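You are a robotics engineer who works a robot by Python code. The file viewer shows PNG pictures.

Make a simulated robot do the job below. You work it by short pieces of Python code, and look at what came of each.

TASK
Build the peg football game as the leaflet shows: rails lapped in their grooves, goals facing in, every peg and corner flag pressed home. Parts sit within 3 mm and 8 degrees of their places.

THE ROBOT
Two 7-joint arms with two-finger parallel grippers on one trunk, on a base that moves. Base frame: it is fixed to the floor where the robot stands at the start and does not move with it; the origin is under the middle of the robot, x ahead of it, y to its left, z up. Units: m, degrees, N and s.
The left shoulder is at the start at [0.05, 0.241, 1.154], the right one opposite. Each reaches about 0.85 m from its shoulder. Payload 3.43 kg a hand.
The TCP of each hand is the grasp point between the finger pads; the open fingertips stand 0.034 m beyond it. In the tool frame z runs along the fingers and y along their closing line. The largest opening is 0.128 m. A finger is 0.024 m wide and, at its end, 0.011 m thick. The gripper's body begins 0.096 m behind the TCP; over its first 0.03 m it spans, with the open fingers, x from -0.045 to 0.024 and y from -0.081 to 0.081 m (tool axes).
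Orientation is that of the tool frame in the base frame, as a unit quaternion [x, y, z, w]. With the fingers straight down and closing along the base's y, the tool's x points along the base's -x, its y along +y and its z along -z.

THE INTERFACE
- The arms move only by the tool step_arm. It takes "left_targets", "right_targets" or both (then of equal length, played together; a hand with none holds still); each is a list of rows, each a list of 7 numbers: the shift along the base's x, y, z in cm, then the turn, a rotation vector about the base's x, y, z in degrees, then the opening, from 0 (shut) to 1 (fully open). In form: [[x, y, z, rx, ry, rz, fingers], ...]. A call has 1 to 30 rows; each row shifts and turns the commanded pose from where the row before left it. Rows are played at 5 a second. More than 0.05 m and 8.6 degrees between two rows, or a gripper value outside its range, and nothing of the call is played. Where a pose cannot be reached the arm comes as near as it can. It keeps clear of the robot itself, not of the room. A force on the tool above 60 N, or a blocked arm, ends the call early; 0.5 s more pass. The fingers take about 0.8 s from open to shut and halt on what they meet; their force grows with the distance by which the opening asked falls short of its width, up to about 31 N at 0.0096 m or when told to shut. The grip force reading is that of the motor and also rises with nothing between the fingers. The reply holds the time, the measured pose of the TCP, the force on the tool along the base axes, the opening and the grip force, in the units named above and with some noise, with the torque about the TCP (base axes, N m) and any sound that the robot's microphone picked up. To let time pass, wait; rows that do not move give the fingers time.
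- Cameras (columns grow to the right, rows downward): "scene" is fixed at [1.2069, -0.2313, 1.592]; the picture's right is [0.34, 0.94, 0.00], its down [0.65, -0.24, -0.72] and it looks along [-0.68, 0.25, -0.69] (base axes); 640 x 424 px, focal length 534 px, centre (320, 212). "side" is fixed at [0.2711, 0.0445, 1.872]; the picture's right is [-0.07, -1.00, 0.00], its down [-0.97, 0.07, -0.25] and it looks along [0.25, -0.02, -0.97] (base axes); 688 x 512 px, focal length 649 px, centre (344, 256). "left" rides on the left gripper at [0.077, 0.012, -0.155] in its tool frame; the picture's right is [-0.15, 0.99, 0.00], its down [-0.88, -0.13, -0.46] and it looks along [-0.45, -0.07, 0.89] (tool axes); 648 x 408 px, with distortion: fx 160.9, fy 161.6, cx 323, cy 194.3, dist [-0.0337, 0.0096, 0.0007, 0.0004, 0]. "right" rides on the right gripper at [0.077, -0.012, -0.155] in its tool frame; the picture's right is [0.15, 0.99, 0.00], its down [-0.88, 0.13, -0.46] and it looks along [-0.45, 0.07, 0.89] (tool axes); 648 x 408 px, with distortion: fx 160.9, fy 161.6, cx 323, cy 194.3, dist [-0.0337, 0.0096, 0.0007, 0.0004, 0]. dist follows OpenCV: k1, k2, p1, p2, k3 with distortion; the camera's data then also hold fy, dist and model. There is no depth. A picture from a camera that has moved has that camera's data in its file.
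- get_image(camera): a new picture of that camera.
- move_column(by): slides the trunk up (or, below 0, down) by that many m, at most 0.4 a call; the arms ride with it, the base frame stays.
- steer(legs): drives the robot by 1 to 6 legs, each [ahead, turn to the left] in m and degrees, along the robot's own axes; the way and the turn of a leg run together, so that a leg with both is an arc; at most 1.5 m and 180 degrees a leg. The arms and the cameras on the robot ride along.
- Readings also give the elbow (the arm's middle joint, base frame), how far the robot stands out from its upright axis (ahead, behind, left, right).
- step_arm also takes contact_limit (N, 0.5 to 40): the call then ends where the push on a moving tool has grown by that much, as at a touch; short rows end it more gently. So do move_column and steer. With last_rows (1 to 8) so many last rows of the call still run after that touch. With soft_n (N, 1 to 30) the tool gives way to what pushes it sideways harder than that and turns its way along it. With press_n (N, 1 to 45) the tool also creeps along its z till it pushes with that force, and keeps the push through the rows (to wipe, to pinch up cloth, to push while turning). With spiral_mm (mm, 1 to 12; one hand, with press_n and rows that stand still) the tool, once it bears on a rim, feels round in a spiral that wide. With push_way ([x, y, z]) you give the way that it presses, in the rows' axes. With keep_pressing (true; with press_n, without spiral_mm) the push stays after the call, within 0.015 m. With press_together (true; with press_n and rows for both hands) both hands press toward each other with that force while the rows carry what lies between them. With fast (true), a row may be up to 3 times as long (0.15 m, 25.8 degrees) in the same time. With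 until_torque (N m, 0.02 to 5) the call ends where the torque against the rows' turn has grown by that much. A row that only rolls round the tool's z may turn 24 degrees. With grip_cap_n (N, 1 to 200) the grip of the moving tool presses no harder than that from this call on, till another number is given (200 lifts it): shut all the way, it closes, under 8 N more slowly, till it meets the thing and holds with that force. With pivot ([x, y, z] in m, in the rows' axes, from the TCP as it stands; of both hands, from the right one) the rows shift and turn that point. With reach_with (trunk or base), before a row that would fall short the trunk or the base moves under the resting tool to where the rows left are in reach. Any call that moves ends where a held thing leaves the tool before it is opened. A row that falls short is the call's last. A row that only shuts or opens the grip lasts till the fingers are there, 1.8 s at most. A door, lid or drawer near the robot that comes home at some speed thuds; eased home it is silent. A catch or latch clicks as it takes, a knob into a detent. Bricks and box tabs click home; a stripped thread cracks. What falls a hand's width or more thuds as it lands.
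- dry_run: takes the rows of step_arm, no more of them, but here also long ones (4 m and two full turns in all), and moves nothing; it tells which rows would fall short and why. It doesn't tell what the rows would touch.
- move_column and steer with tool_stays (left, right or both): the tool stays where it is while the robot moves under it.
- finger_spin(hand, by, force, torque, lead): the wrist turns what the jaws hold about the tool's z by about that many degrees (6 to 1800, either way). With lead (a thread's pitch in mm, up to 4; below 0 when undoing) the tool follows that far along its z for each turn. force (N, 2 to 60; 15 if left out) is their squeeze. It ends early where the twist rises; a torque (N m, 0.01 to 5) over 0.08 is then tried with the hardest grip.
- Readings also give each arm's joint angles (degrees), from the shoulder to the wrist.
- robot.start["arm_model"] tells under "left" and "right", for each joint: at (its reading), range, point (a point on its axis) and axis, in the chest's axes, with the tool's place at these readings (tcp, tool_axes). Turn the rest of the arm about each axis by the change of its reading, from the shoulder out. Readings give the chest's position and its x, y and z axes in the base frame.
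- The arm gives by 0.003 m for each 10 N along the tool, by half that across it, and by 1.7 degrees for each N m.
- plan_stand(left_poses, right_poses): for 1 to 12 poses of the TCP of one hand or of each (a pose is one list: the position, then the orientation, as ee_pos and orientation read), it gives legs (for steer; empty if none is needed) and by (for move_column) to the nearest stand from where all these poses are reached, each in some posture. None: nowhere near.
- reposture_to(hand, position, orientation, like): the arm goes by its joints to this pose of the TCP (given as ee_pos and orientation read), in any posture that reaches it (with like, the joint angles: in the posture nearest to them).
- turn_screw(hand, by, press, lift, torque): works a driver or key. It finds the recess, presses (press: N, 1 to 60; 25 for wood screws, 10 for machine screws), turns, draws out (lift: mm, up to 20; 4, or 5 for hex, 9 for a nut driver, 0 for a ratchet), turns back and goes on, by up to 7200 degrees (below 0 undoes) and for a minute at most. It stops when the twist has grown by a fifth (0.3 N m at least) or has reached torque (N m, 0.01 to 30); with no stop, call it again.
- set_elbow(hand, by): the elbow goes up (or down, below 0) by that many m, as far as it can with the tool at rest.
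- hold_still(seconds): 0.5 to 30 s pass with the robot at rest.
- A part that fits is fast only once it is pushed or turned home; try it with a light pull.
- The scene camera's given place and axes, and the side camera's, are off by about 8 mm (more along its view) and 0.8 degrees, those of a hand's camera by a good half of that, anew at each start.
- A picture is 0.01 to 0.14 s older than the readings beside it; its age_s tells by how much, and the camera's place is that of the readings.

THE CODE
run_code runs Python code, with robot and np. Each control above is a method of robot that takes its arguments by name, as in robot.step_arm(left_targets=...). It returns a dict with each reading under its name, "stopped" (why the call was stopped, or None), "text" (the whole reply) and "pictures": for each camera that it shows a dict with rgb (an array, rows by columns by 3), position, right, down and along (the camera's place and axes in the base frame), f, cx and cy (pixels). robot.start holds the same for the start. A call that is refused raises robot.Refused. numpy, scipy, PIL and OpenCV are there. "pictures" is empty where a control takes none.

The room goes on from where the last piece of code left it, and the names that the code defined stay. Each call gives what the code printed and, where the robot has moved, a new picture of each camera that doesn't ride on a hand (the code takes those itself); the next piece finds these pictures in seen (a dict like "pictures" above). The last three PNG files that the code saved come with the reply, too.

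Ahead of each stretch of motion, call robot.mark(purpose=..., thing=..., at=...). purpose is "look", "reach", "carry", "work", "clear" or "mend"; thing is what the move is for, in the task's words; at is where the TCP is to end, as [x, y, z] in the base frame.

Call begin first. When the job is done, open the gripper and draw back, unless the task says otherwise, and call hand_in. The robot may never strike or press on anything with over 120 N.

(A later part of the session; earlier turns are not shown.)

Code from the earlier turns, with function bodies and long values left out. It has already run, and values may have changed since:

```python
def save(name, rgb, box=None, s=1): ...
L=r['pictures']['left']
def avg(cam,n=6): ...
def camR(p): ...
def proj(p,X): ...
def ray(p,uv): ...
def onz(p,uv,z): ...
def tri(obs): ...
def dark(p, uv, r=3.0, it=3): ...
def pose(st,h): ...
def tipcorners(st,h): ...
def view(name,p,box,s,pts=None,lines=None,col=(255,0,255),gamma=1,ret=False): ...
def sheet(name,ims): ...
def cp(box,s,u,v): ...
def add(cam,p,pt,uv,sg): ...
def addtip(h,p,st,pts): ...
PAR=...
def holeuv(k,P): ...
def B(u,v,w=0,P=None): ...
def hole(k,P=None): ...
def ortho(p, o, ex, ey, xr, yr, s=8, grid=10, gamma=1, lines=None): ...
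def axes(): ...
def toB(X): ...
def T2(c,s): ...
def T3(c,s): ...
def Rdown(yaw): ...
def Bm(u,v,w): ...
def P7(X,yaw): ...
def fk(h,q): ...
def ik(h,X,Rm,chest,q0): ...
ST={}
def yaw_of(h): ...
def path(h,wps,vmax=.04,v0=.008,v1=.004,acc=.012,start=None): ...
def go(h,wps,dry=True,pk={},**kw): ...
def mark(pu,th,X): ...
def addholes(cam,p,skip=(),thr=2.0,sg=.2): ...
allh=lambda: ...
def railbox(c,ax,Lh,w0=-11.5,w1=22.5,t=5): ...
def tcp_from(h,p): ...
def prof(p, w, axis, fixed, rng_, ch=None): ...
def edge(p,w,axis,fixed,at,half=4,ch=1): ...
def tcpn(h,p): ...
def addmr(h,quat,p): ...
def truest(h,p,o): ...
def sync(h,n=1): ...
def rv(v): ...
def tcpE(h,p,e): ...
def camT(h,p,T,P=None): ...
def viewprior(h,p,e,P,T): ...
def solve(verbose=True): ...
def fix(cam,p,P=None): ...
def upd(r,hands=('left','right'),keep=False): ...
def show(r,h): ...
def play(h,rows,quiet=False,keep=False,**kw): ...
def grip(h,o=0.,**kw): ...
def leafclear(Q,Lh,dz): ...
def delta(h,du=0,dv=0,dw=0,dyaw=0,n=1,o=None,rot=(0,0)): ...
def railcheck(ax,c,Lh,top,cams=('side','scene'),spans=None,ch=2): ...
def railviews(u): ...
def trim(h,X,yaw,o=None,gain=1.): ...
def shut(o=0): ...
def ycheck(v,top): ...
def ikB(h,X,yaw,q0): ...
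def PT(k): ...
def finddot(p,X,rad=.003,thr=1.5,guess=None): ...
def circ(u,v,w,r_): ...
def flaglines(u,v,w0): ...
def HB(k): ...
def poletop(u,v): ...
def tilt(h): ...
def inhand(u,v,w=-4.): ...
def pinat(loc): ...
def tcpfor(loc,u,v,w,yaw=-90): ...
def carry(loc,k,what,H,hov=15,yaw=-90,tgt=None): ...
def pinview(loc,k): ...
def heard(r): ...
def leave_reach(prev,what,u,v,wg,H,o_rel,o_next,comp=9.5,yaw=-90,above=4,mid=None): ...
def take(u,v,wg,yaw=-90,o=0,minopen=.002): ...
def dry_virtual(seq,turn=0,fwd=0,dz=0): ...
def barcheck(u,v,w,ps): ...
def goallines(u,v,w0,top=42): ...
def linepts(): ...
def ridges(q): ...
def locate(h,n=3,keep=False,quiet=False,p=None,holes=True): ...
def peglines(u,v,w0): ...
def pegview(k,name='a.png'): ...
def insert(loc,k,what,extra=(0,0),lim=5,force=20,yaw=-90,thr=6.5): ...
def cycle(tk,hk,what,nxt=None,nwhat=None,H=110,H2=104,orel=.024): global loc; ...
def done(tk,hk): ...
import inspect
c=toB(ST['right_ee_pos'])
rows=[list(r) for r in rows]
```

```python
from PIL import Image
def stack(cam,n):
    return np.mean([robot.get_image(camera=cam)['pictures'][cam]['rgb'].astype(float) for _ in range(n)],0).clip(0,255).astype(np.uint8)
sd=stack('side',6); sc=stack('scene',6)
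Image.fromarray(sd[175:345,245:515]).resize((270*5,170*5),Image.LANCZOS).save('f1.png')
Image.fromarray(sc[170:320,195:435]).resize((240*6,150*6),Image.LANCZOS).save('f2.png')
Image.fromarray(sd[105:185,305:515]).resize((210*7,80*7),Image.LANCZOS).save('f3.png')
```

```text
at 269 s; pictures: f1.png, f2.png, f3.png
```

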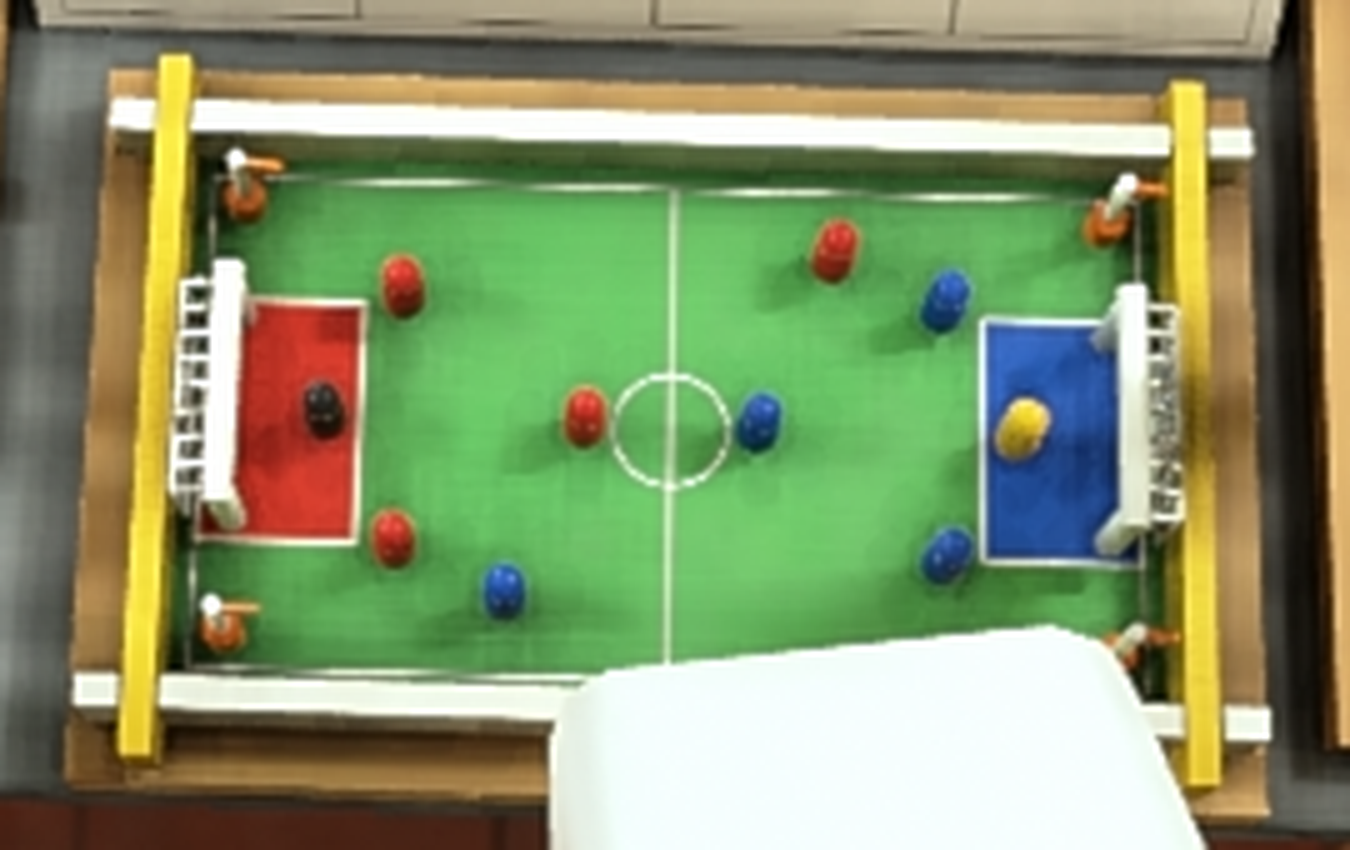

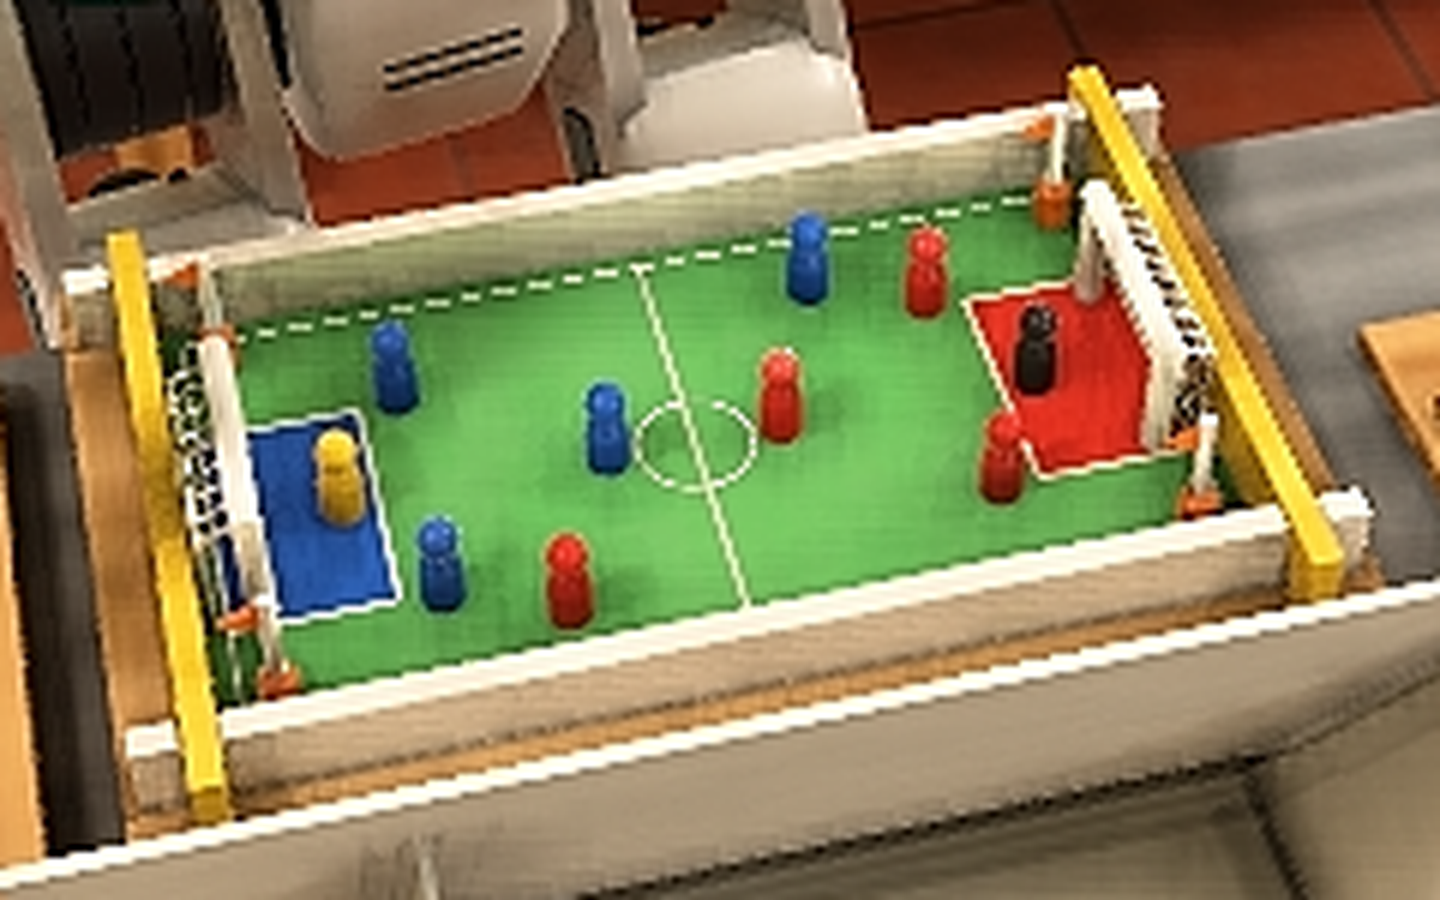

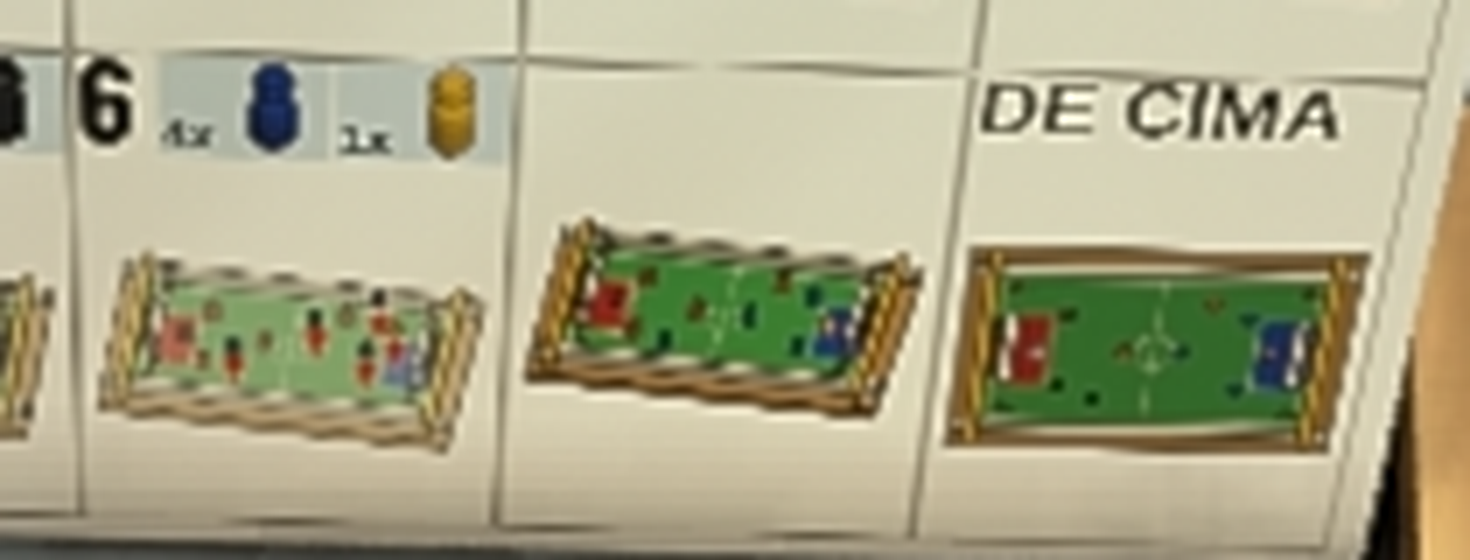

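```python
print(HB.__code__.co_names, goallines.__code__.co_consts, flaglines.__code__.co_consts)
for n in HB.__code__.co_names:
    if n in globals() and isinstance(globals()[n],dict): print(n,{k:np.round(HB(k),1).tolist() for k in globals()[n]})
print(len(goallines(0,140,0)),np.round(goallines(0,140,0)[0],3))
print(len(flaglines(0,140,0)),np.round(flaglines(0,140,0)[0],3))
print(np.shape(circ(0,0,0,7)))
```

```text
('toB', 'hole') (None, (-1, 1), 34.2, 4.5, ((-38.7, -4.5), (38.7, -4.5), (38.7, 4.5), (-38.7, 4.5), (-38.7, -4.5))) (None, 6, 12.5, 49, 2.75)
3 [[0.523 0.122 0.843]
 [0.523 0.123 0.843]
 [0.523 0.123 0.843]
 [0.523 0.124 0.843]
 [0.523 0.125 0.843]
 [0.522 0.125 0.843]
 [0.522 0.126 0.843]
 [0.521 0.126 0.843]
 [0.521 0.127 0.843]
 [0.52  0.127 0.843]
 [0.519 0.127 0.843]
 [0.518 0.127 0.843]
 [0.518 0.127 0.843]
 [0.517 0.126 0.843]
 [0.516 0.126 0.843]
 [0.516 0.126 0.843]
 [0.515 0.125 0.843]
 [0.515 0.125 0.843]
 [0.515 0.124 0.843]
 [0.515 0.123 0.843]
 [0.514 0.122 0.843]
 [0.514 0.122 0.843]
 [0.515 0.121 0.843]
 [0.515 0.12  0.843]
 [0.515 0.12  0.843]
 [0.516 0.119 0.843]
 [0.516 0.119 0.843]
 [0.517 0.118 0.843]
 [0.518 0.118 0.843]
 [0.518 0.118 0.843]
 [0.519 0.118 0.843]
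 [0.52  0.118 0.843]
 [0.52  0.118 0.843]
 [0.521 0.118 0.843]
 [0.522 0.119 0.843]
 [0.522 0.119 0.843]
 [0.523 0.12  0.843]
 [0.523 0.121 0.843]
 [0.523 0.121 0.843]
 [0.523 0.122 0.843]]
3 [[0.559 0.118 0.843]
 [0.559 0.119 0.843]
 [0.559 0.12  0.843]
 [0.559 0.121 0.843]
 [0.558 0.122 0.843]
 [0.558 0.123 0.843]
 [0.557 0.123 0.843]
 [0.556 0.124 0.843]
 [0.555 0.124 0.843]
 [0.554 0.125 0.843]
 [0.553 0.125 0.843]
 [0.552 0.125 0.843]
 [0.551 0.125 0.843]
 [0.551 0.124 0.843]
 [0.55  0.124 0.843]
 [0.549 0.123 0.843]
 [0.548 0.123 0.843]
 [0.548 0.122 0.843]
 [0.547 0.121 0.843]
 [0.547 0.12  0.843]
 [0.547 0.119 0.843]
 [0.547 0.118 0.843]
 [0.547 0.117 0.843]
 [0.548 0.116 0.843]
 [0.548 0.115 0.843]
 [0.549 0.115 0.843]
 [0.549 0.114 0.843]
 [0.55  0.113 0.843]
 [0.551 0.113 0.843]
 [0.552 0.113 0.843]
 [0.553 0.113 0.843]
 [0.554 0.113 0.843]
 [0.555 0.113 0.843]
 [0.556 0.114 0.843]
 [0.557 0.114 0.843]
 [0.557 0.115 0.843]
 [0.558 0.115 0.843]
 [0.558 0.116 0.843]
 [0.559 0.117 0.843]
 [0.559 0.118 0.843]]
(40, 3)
at 269 s; pictures: none, as the robot has not moved
```

```python
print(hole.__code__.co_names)
HD=None
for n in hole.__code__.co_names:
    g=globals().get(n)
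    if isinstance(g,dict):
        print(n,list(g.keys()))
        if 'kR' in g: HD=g
P={k:HB(k) for k in HD}
print({k:np.round(v[:2],1).tolist() for k,v in P.items()})
```

```text
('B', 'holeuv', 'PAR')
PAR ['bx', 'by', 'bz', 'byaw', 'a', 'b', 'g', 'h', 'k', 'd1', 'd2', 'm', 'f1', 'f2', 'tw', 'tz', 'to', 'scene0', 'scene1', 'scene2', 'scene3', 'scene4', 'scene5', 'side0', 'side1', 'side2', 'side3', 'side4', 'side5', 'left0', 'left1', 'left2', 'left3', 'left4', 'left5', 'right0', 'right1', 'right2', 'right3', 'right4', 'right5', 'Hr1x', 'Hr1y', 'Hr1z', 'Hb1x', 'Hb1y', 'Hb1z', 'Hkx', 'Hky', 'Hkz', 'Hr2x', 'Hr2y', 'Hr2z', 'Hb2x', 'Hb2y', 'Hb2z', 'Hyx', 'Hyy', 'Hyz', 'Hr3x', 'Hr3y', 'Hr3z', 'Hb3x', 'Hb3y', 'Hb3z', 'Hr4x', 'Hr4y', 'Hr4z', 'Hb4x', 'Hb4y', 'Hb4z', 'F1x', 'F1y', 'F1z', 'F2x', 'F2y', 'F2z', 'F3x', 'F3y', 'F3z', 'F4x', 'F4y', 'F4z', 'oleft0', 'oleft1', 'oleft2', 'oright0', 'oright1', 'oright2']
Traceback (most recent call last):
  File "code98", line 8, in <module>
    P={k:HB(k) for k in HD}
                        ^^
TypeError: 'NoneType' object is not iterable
at 269 s; pictures: none, as the robot has not moved
```

```python
Hs=holeuv() if callable(holeuv) and holeuv.__code__.co_argcount==0 else None
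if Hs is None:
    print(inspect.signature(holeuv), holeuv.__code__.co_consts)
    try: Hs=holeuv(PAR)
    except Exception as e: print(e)
print({k:np.round(v,1).tolist() for k,v in Hs.items()})
L=[]
for k in ['dLF','fR','mL','dLN','kL','fL','mR','dRN','dRF','kR']:
    u,v=HB(k)[:2]; L+= [circ(u,v,0,7),circ(u,v,25,6.5)]
for su in (-1,1):
    for sv in (-1,1): L+=flaglines(su*PAR['a'] if PAR['a']<PAR['b'] else su*PAR['b'], sv*max(PAR['a'],PAR['b']),0) if max(PAR['a'],PAR['b'])>1 else flaglines(su*1e3*min(PAR['a'],PAR['b']),sv*1e3*max(PAR['a'],PAR['b']),0)
gv=max(PAR['g'],PAR['h']); gv=gv*1e3 if gv<1 else gv
for sv in (-1,1): L+=goallines(0,sv*gv,0)
view('f1.png',fix('scene',avg('scene',6)),(195,170,435,320),6,lines=L)
view('f2.png',fix('side',avg('side',6)),(245,175,515,345),5,lines=L)
```

```text
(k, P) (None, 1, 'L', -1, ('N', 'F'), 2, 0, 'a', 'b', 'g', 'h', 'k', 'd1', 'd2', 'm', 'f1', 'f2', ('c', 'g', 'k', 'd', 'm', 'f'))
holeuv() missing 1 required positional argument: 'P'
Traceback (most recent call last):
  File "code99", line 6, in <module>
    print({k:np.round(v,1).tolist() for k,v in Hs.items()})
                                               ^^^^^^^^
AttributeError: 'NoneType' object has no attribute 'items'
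at 269 s; pictures: none, as the robot has not moved
```

```python
L=[]
for k in ['dLF','fR','mL','dLN','kL','fL','mR','dRN','dRF','kR']:
    u,v=HB(k)[:2]; L+= [circ(u,v,0,7),circ(u,v,25,6.5)]
for k in ['cLN','cLF','cRN','cRF']:
    u,v=HB(k)[:2]; print(k,round(u,1),round(v,1)); L+=flaglines(u,v,0)
for s in 'LR':
    m=(HB('g'+s+'N')+HB('g'+s+'F'))/2; print(s,m); L+=goallines(m[0],m[1],0)
view('f1.png',fix('scene',avg('scene',6)),(195,170,435,320),6,lines=L)
view('f2.png',fix('side',avg('side',6)),(245,175,515,345),5,lines=L)
```

```text
cLN -72.1 141.0
cLF 72.1 141.0
cRN -72.1 -141.0
cRF 72.1 -141.0
L [ -0.     141.0737   0.    ]
R [   0.     -141.0737    0.    ]
at 269 s; pictures: f1.png, f2.png
```

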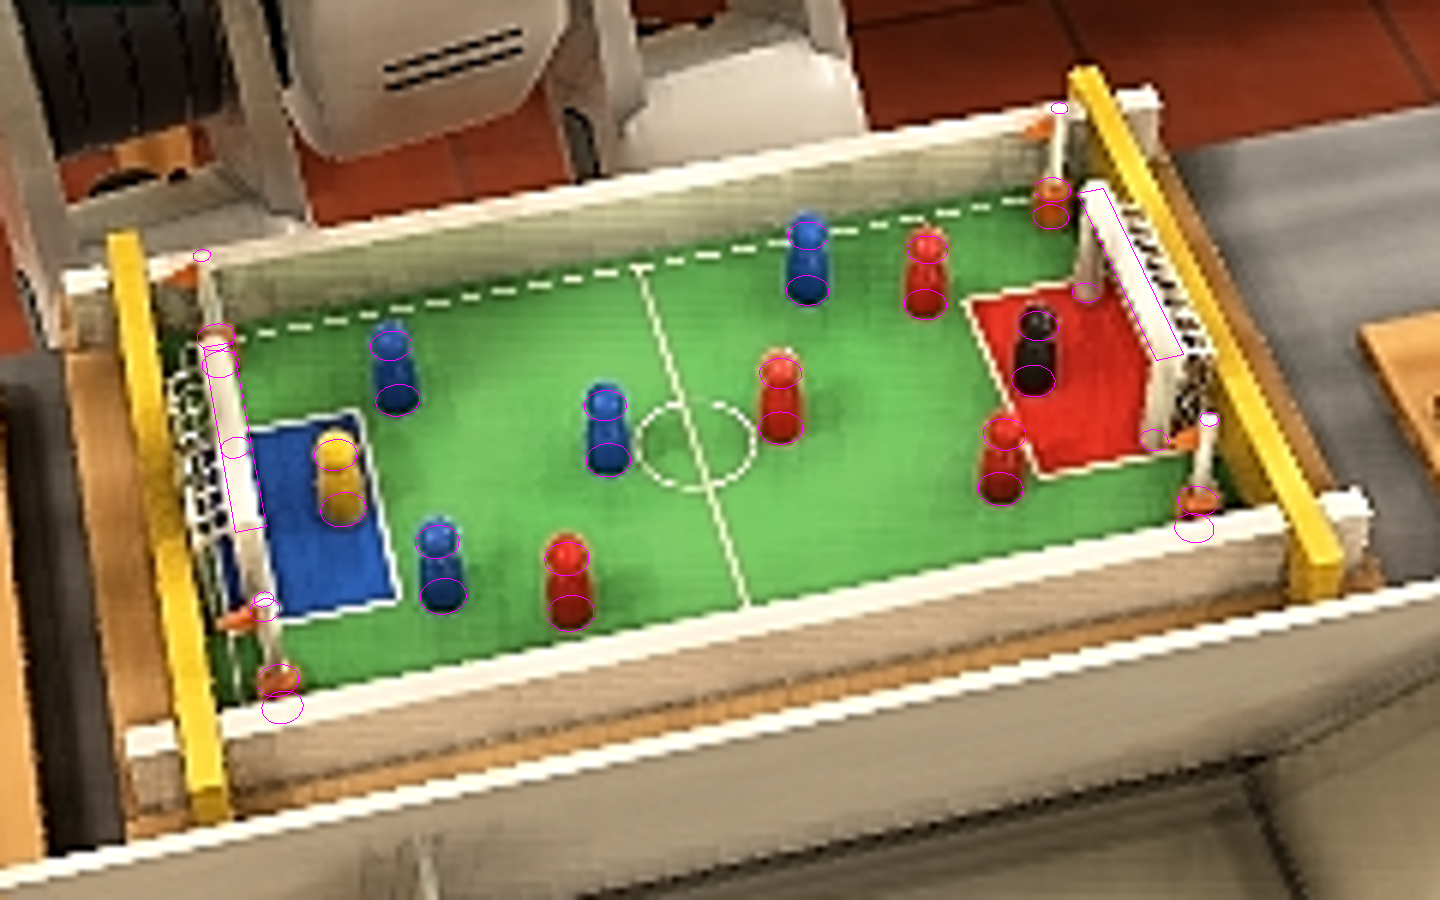

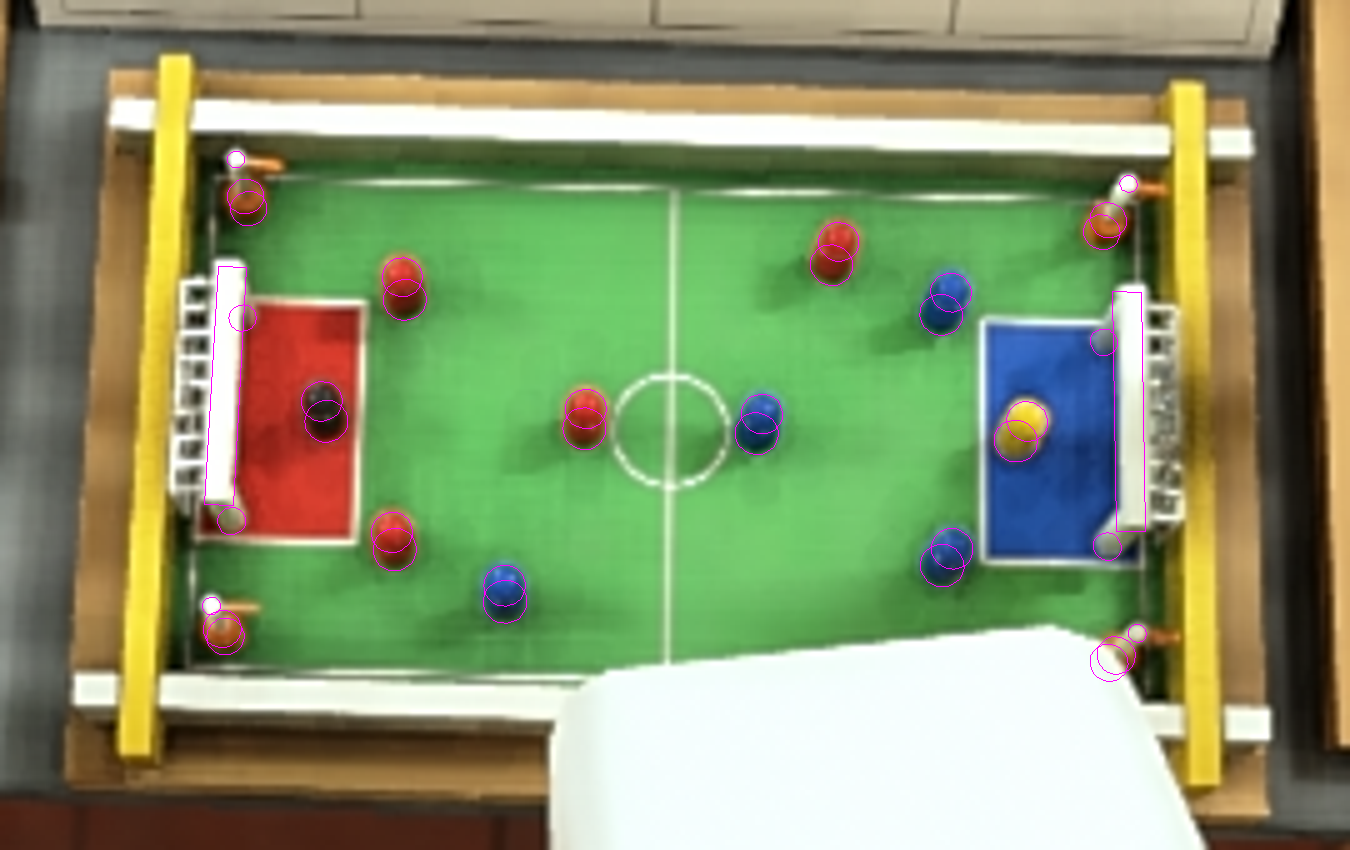

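Request:
hand_in()

```text
Handed in.
```

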